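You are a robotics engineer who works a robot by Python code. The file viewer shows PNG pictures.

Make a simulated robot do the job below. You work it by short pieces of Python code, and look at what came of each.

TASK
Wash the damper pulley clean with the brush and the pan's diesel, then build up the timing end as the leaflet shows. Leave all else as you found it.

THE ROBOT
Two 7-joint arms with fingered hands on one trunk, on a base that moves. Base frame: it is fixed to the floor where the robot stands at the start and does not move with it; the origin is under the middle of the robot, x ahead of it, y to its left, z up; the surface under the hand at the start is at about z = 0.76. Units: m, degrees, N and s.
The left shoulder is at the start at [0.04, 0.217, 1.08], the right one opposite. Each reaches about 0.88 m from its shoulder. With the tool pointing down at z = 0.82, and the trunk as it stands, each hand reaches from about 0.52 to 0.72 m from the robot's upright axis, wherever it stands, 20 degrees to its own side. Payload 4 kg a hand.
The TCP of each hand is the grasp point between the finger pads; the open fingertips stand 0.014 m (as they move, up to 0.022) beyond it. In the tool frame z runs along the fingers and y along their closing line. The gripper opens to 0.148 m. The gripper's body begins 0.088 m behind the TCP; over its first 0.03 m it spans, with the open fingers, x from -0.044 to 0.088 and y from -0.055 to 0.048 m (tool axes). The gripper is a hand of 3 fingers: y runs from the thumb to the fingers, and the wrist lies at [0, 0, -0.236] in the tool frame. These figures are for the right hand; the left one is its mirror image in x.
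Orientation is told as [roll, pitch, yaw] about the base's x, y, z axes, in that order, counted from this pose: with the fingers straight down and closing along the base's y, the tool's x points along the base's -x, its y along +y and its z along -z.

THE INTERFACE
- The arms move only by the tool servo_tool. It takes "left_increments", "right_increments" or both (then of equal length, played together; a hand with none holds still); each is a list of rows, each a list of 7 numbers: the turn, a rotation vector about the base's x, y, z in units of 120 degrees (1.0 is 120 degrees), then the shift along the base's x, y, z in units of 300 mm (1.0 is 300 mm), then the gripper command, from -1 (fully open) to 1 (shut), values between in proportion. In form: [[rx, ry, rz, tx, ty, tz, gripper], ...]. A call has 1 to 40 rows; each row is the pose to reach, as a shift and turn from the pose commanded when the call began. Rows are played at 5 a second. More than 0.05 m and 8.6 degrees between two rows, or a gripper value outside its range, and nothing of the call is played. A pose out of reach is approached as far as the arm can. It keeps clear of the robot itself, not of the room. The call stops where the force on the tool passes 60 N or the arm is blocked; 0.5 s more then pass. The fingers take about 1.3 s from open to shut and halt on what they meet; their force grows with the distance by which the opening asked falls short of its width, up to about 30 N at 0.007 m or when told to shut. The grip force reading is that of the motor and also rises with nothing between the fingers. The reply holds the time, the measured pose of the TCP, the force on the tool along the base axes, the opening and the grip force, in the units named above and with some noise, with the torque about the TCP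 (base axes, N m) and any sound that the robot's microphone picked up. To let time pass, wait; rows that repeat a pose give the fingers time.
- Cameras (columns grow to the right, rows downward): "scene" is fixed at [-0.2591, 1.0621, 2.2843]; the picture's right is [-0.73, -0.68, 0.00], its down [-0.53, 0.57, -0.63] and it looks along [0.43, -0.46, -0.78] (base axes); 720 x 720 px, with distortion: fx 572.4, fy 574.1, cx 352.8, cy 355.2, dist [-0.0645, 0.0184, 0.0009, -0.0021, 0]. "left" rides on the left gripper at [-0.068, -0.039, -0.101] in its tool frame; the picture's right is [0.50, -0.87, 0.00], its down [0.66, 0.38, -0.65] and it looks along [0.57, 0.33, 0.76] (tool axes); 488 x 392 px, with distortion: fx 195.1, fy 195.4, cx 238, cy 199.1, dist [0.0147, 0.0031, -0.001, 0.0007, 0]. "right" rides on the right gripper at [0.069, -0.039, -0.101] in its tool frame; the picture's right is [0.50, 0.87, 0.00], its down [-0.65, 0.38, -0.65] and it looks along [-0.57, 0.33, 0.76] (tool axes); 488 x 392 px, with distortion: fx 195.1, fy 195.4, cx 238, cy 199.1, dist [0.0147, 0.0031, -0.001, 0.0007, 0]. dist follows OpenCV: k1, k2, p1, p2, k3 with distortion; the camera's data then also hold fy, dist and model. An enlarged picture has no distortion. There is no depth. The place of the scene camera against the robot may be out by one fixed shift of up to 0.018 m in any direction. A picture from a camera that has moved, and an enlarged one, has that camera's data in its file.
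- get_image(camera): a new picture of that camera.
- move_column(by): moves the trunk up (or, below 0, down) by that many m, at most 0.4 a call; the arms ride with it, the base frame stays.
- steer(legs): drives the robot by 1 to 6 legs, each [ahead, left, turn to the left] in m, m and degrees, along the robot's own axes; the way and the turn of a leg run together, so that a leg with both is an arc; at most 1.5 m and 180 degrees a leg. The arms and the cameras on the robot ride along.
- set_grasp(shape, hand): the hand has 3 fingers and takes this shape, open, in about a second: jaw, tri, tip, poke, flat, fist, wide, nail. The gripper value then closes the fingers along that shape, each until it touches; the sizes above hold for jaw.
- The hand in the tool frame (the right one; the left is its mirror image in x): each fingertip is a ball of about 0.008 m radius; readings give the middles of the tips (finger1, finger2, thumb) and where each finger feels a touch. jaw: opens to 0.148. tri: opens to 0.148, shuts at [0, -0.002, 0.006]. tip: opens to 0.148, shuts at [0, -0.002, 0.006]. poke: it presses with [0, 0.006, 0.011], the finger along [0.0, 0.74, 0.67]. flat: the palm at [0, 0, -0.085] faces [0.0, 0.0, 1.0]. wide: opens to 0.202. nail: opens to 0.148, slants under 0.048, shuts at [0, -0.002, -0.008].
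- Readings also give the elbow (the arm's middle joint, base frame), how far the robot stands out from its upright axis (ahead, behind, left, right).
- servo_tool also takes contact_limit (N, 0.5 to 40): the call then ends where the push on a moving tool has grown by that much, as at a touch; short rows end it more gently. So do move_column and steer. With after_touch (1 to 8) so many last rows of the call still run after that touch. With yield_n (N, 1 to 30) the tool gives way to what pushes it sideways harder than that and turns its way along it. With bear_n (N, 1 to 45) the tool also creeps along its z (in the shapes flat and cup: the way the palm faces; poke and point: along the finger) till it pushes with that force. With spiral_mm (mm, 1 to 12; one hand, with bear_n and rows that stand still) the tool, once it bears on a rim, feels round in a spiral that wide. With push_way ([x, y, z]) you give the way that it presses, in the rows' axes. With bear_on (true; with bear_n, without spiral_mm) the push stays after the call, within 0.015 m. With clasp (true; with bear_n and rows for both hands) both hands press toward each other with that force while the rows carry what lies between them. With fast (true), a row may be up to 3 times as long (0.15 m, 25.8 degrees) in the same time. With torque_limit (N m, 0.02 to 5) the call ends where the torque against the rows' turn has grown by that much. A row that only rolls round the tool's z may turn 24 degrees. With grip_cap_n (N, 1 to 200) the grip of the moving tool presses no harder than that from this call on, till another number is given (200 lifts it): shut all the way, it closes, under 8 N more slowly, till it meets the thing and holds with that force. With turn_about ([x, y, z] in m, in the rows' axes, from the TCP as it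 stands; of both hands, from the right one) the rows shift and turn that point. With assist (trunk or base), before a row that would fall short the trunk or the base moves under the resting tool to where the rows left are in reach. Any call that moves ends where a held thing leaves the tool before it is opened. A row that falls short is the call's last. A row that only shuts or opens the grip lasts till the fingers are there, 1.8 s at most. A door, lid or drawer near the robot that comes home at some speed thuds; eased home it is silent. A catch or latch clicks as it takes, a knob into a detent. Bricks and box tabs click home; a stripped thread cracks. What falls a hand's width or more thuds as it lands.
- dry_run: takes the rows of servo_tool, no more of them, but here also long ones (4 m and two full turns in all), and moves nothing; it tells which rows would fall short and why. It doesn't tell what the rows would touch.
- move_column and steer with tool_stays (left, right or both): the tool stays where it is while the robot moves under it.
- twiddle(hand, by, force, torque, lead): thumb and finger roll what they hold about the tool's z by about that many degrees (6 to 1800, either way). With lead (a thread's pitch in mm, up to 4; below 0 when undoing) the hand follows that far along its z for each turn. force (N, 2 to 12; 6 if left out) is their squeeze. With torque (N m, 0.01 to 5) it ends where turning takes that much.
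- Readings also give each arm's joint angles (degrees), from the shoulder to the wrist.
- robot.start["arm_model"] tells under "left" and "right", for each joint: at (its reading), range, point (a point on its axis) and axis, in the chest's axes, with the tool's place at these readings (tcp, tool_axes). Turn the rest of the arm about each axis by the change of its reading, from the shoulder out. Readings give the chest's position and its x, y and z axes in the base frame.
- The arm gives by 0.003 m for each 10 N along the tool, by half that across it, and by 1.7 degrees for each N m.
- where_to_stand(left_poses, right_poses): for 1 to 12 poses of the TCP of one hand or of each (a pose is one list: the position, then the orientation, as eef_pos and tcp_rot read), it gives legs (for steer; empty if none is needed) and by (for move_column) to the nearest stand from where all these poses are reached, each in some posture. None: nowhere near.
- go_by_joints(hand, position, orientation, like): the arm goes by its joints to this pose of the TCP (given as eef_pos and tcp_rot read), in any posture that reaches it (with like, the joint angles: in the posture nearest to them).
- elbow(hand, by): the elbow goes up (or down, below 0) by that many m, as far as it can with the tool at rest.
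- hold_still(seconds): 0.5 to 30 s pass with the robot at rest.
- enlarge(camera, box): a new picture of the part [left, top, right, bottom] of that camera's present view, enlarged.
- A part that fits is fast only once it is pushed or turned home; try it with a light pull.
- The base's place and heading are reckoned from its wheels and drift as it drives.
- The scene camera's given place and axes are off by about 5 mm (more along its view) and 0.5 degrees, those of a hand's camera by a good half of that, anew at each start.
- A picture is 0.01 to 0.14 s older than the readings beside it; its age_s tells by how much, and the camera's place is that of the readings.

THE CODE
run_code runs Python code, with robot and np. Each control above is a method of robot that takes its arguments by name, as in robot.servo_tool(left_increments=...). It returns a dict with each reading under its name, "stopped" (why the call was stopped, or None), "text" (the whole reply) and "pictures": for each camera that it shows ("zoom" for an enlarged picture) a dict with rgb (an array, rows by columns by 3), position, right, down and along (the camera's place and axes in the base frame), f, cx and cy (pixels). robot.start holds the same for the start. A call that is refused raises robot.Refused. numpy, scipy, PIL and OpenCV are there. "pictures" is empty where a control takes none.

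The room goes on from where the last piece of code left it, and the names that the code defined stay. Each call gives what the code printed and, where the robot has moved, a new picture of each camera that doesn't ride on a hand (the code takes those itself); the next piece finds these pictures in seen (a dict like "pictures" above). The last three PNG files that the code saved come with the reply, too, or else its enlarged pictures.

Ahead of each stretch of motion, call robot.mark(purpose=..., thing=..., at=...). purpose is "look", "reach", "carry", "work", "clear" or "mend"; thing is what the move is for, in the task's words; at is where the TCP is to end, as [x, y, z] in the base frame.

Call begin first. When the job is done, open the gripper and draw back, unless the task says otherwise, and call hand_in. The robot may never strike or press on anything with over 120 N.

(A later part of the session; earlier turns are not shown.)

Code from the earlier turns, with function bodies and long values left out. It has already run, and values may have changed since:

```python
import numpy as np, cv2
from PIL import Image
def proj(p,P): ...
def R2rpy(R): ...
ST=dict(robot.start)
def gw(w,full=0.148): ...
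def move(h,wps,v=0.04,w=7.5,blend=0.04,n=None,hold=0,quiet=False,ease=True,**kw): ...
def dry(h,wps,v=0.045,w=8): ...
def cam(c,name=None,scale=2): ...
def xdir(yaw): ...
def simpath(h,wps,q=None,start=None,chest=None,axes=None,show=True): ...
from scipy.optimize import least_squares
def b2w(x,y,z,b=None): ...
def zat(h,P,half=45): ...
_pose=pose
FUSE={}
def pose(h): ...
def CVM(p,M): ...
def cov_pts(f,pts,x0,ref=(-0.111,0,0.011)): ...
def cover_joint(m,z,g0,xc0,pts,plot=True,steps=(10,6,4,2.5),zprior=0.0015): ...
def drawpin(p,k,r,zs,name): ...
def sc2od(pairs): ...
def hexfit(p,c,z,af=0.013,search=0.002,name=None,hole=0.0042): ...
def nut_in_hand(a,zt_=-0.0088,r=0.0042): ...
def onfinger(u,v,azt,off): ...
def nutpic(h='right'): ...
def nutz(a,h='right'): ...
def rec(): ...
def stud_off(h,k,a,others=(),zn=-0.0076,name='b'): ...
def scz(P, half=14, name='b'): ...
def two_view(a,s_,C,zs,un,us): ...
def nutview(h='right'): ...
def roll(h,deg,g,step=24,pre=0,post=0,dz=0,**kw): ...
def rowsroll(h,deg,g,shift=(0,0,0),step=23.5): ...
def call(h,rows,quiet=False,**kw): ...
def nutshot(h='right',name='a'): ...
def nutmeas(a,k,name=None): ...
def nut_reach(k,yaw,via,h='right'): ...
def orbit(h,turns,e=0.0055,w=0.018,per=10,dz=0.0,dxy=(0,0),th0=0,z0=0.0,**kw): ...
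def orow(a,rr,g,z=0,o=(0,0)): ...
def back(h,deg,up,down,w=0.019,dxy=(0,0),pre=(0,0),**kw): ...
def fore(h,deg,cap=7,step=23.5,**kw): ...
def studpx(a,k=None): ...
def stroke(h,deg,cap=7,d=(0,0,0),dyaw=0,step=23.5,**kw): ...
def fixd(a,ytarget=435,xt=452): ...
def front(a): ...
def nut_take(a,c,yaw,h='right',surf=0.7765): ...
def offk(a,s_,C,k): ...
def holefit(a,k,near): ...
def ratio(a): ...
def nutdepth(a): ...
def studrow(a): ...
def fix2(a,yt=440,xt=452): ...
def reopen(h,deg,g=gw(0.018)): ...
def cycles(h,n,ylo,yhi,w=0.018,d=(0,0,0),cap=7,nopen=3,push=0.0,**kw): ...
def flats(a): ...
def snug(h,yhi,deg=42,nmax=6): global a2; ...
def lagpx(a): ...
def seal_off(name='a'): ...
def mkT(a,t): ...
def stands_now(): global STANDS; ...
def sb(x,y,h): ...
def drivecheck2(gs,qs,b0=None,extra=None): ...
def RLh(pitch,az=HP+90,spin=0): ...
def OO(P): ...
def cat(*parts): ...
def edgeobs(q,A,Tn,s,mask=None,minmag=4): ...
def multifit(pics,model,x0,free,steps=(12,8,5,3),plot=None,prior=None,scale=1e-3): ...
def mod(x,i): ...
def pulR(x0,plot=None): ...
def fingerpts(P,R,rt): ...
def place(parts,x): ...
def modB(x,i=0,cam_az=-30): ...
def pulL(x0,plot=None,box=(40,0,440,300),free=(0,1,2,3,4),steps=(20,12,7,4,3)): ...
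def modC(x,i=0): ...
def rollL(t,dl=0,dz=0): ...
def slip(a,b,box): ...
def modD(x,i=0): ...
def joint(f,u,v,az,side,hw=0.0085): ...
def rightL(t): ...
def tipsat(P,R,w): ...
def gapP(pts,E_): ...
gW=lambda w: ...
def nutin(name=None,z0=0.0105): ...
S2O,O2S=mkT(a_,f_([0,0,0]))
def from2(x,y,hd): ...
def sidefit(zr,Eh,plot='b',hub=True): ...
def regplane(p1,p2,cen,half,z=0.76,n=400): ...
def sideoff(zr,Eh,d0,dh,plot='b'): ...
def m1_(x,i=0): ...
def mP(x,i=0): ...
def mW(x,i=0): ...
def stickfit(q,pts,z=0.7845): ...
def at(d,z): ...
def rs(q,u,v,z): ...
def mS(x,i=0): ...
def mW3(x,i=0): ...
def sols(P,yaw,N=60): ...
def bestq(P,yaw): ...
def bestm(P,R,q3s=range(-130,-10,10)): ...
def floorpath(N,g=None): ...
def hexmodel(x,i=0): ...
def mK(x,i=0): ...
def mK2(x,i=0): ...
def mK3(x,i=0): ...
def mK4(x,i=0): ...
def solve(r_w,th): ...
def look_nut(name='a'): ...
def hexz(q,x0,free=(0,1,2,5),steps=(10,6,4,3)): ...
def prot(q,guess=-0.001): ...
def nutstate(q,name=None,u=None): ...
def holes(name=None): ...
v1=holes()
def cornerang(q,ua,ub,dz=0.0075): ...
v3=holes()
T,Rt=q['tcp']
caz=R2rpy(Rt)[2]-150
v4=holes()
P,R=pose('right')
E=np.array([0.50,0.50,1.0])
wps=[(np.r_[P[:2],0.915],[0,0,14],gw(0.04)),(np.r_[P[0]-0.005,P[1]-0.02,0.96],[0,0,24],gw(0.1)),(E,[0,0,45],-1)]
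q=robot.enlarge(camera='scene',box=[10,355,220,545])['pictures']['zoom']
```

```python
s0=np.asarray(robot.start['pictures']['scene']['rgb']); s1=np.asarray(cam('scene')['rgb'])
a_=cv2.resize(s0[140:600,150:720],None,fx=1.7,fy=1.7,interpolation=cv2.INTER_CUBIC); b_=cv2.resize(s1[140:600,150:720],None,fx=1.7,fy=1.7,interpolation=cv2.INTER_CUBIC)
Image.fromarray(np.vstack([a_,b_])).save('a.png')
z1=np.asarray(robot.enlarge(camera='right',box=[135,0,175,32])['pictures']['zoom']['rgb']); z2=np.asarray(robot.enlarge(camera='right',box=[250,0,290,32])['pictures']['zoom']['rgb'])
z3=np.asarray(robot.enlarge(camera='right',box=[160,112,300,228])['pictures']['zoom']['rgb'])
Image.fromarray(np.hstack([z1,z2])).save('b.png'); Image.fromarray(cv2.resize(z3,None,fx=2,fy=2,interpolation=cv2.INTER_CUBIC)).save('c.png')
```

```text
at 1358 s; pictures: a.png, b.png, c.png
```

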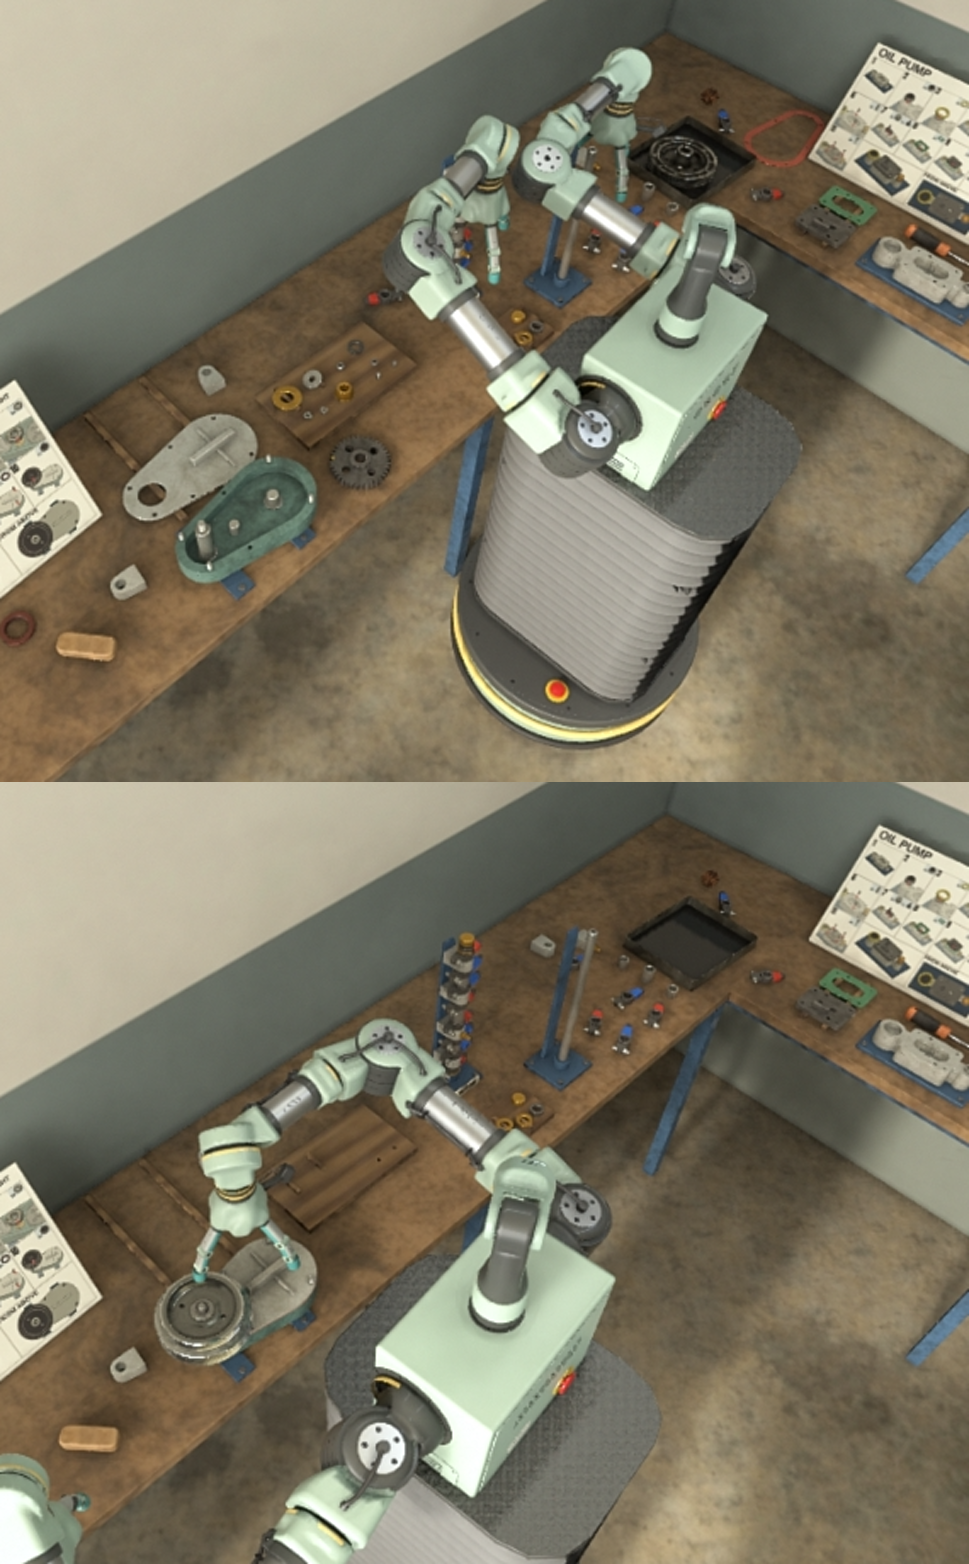

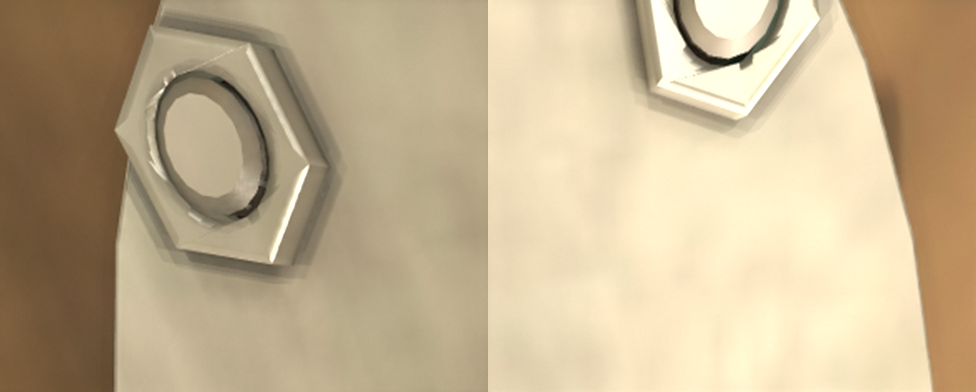

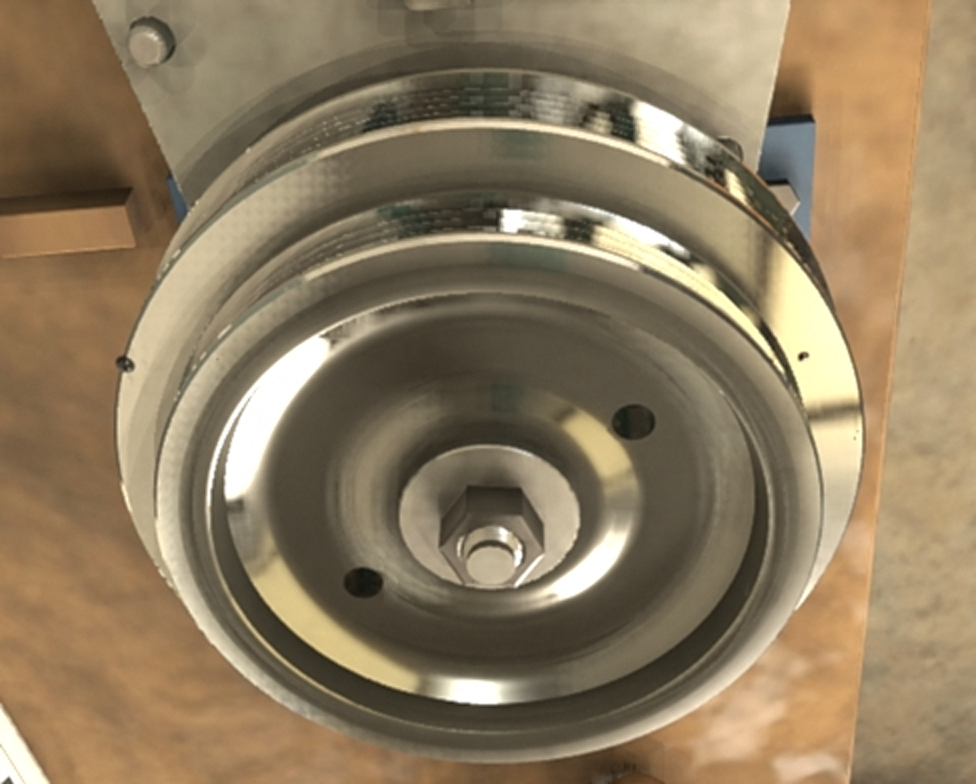

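```python
def zz(c,box): return np.asarray(robot.enlarge(camera=c,box=box)['pictures']['zoom']['rgb'])
Image.fromarray(np.hstack([zz('right',[163,152,193,176]),zz('right',[260,155,290,179])])).save('a.png')
Image.fromarray(zz('scene',[495,175,625,305])).save('b.png')
Image.fromarray(cv2.resize(s0[175:305,495:625],(720,720),interpolation=cv2.INTER_CUBIC)).save('c.png')
```

```text
at 1358 s; pictures: a.png, b.png, c.png
```

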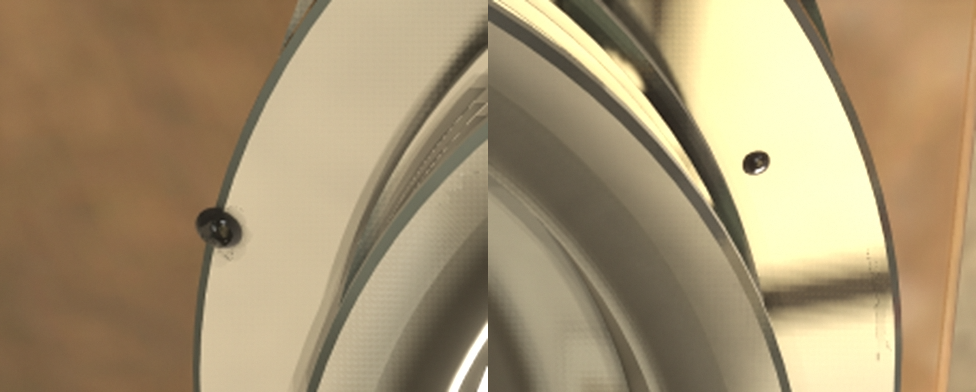

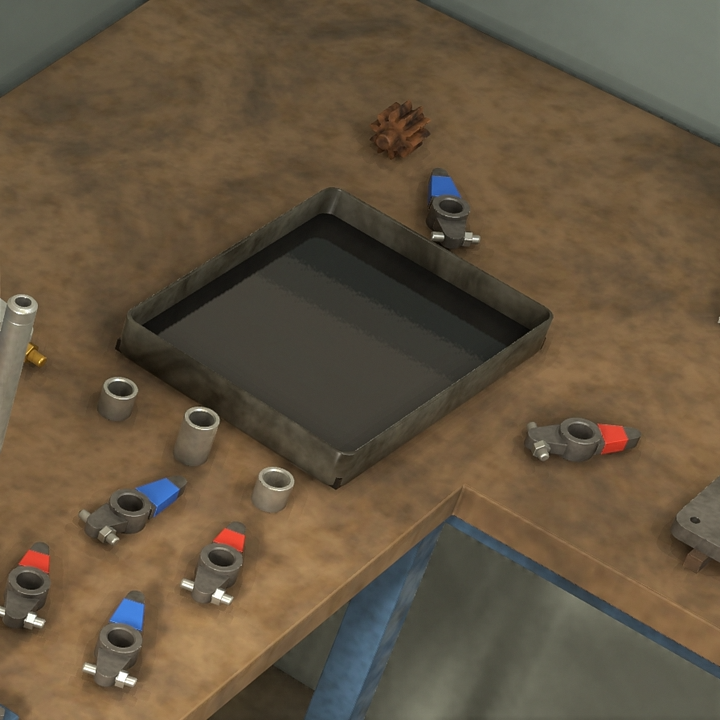

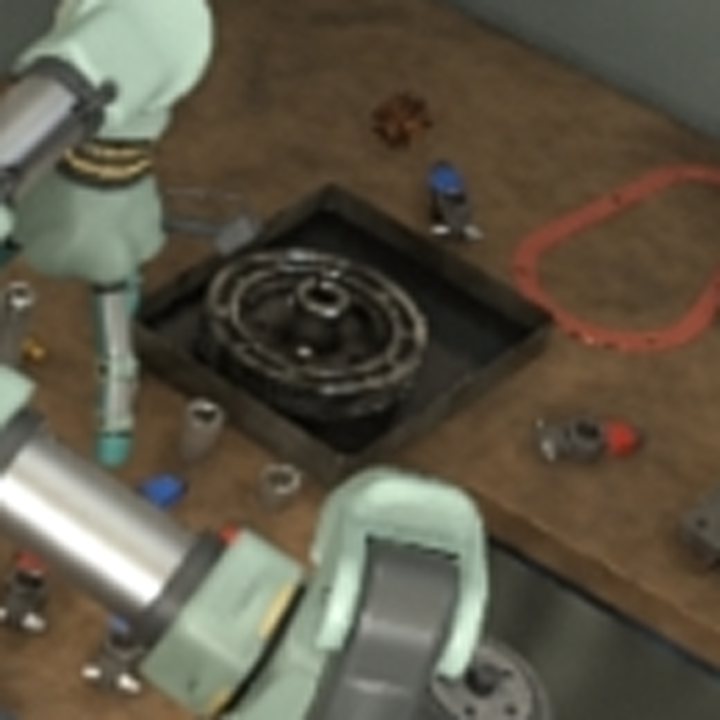

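```python
E=b2w(0.37,-0.27,1.02)
wps=[(E,[0,0,45],-1)]
d=dry('right',wps); simpath('right',wps)
robot.mark(purpose='clear',thing='timing end',at=[float(v) for v in E])
if 'every row' in d['text']: r=move('right',wps,v=0.04)
q=zat('scene',O2S([0.51,0.52,0.85]),half=65); Image.fromarray(np.asarray(q['rgb'])).save('b.png')
```

```text
dry: every row is in reach
right fingertips at the last pose, as now bent (base frame): [[0.323, 0.174, 1.013], [0.423, 0.275, 1.014], [0.46, 0.137, 1.014]]
right q [ 112.   60.  -97.  127. -112.  113.   70.] elbow [ 0.248 -0.036  1.236] err 0.0002 clear (0.228, [0.33, 0.03, 1.24], (np.float64(0.554), np.float64(-0.211)))
t=1361.0 stop=None
 right P=[0.4022, 0.1951, 1.0198] rot=[0.2, -0.2, 45.2] F=[0.1, -0.5, -0.5] T=[0.03, 0.01, -0.04] w=0.1460 gf=0.1
 | stops so far: 3, the hardest at 83 N
at 1361 s; pictures: scene, b.png
```

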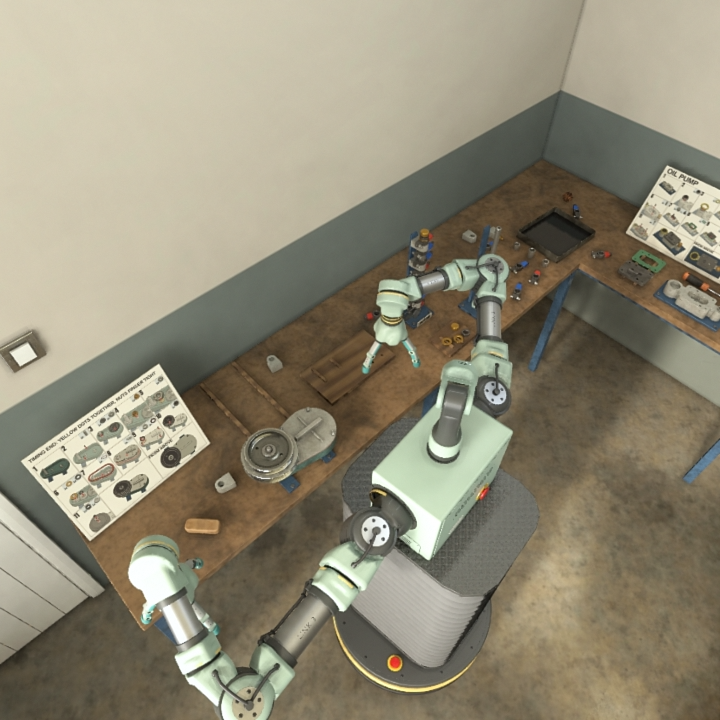

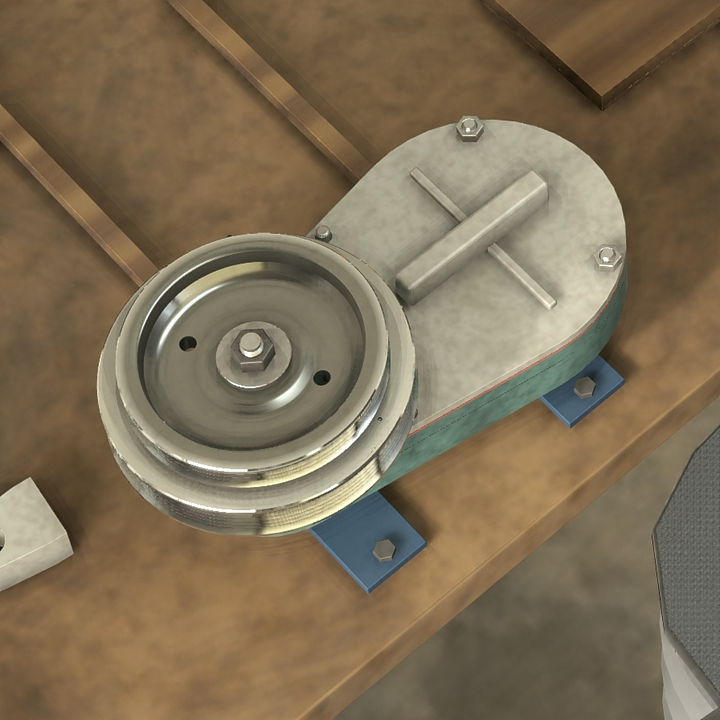

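Request:
hand_in()

```text
Handed in.
```

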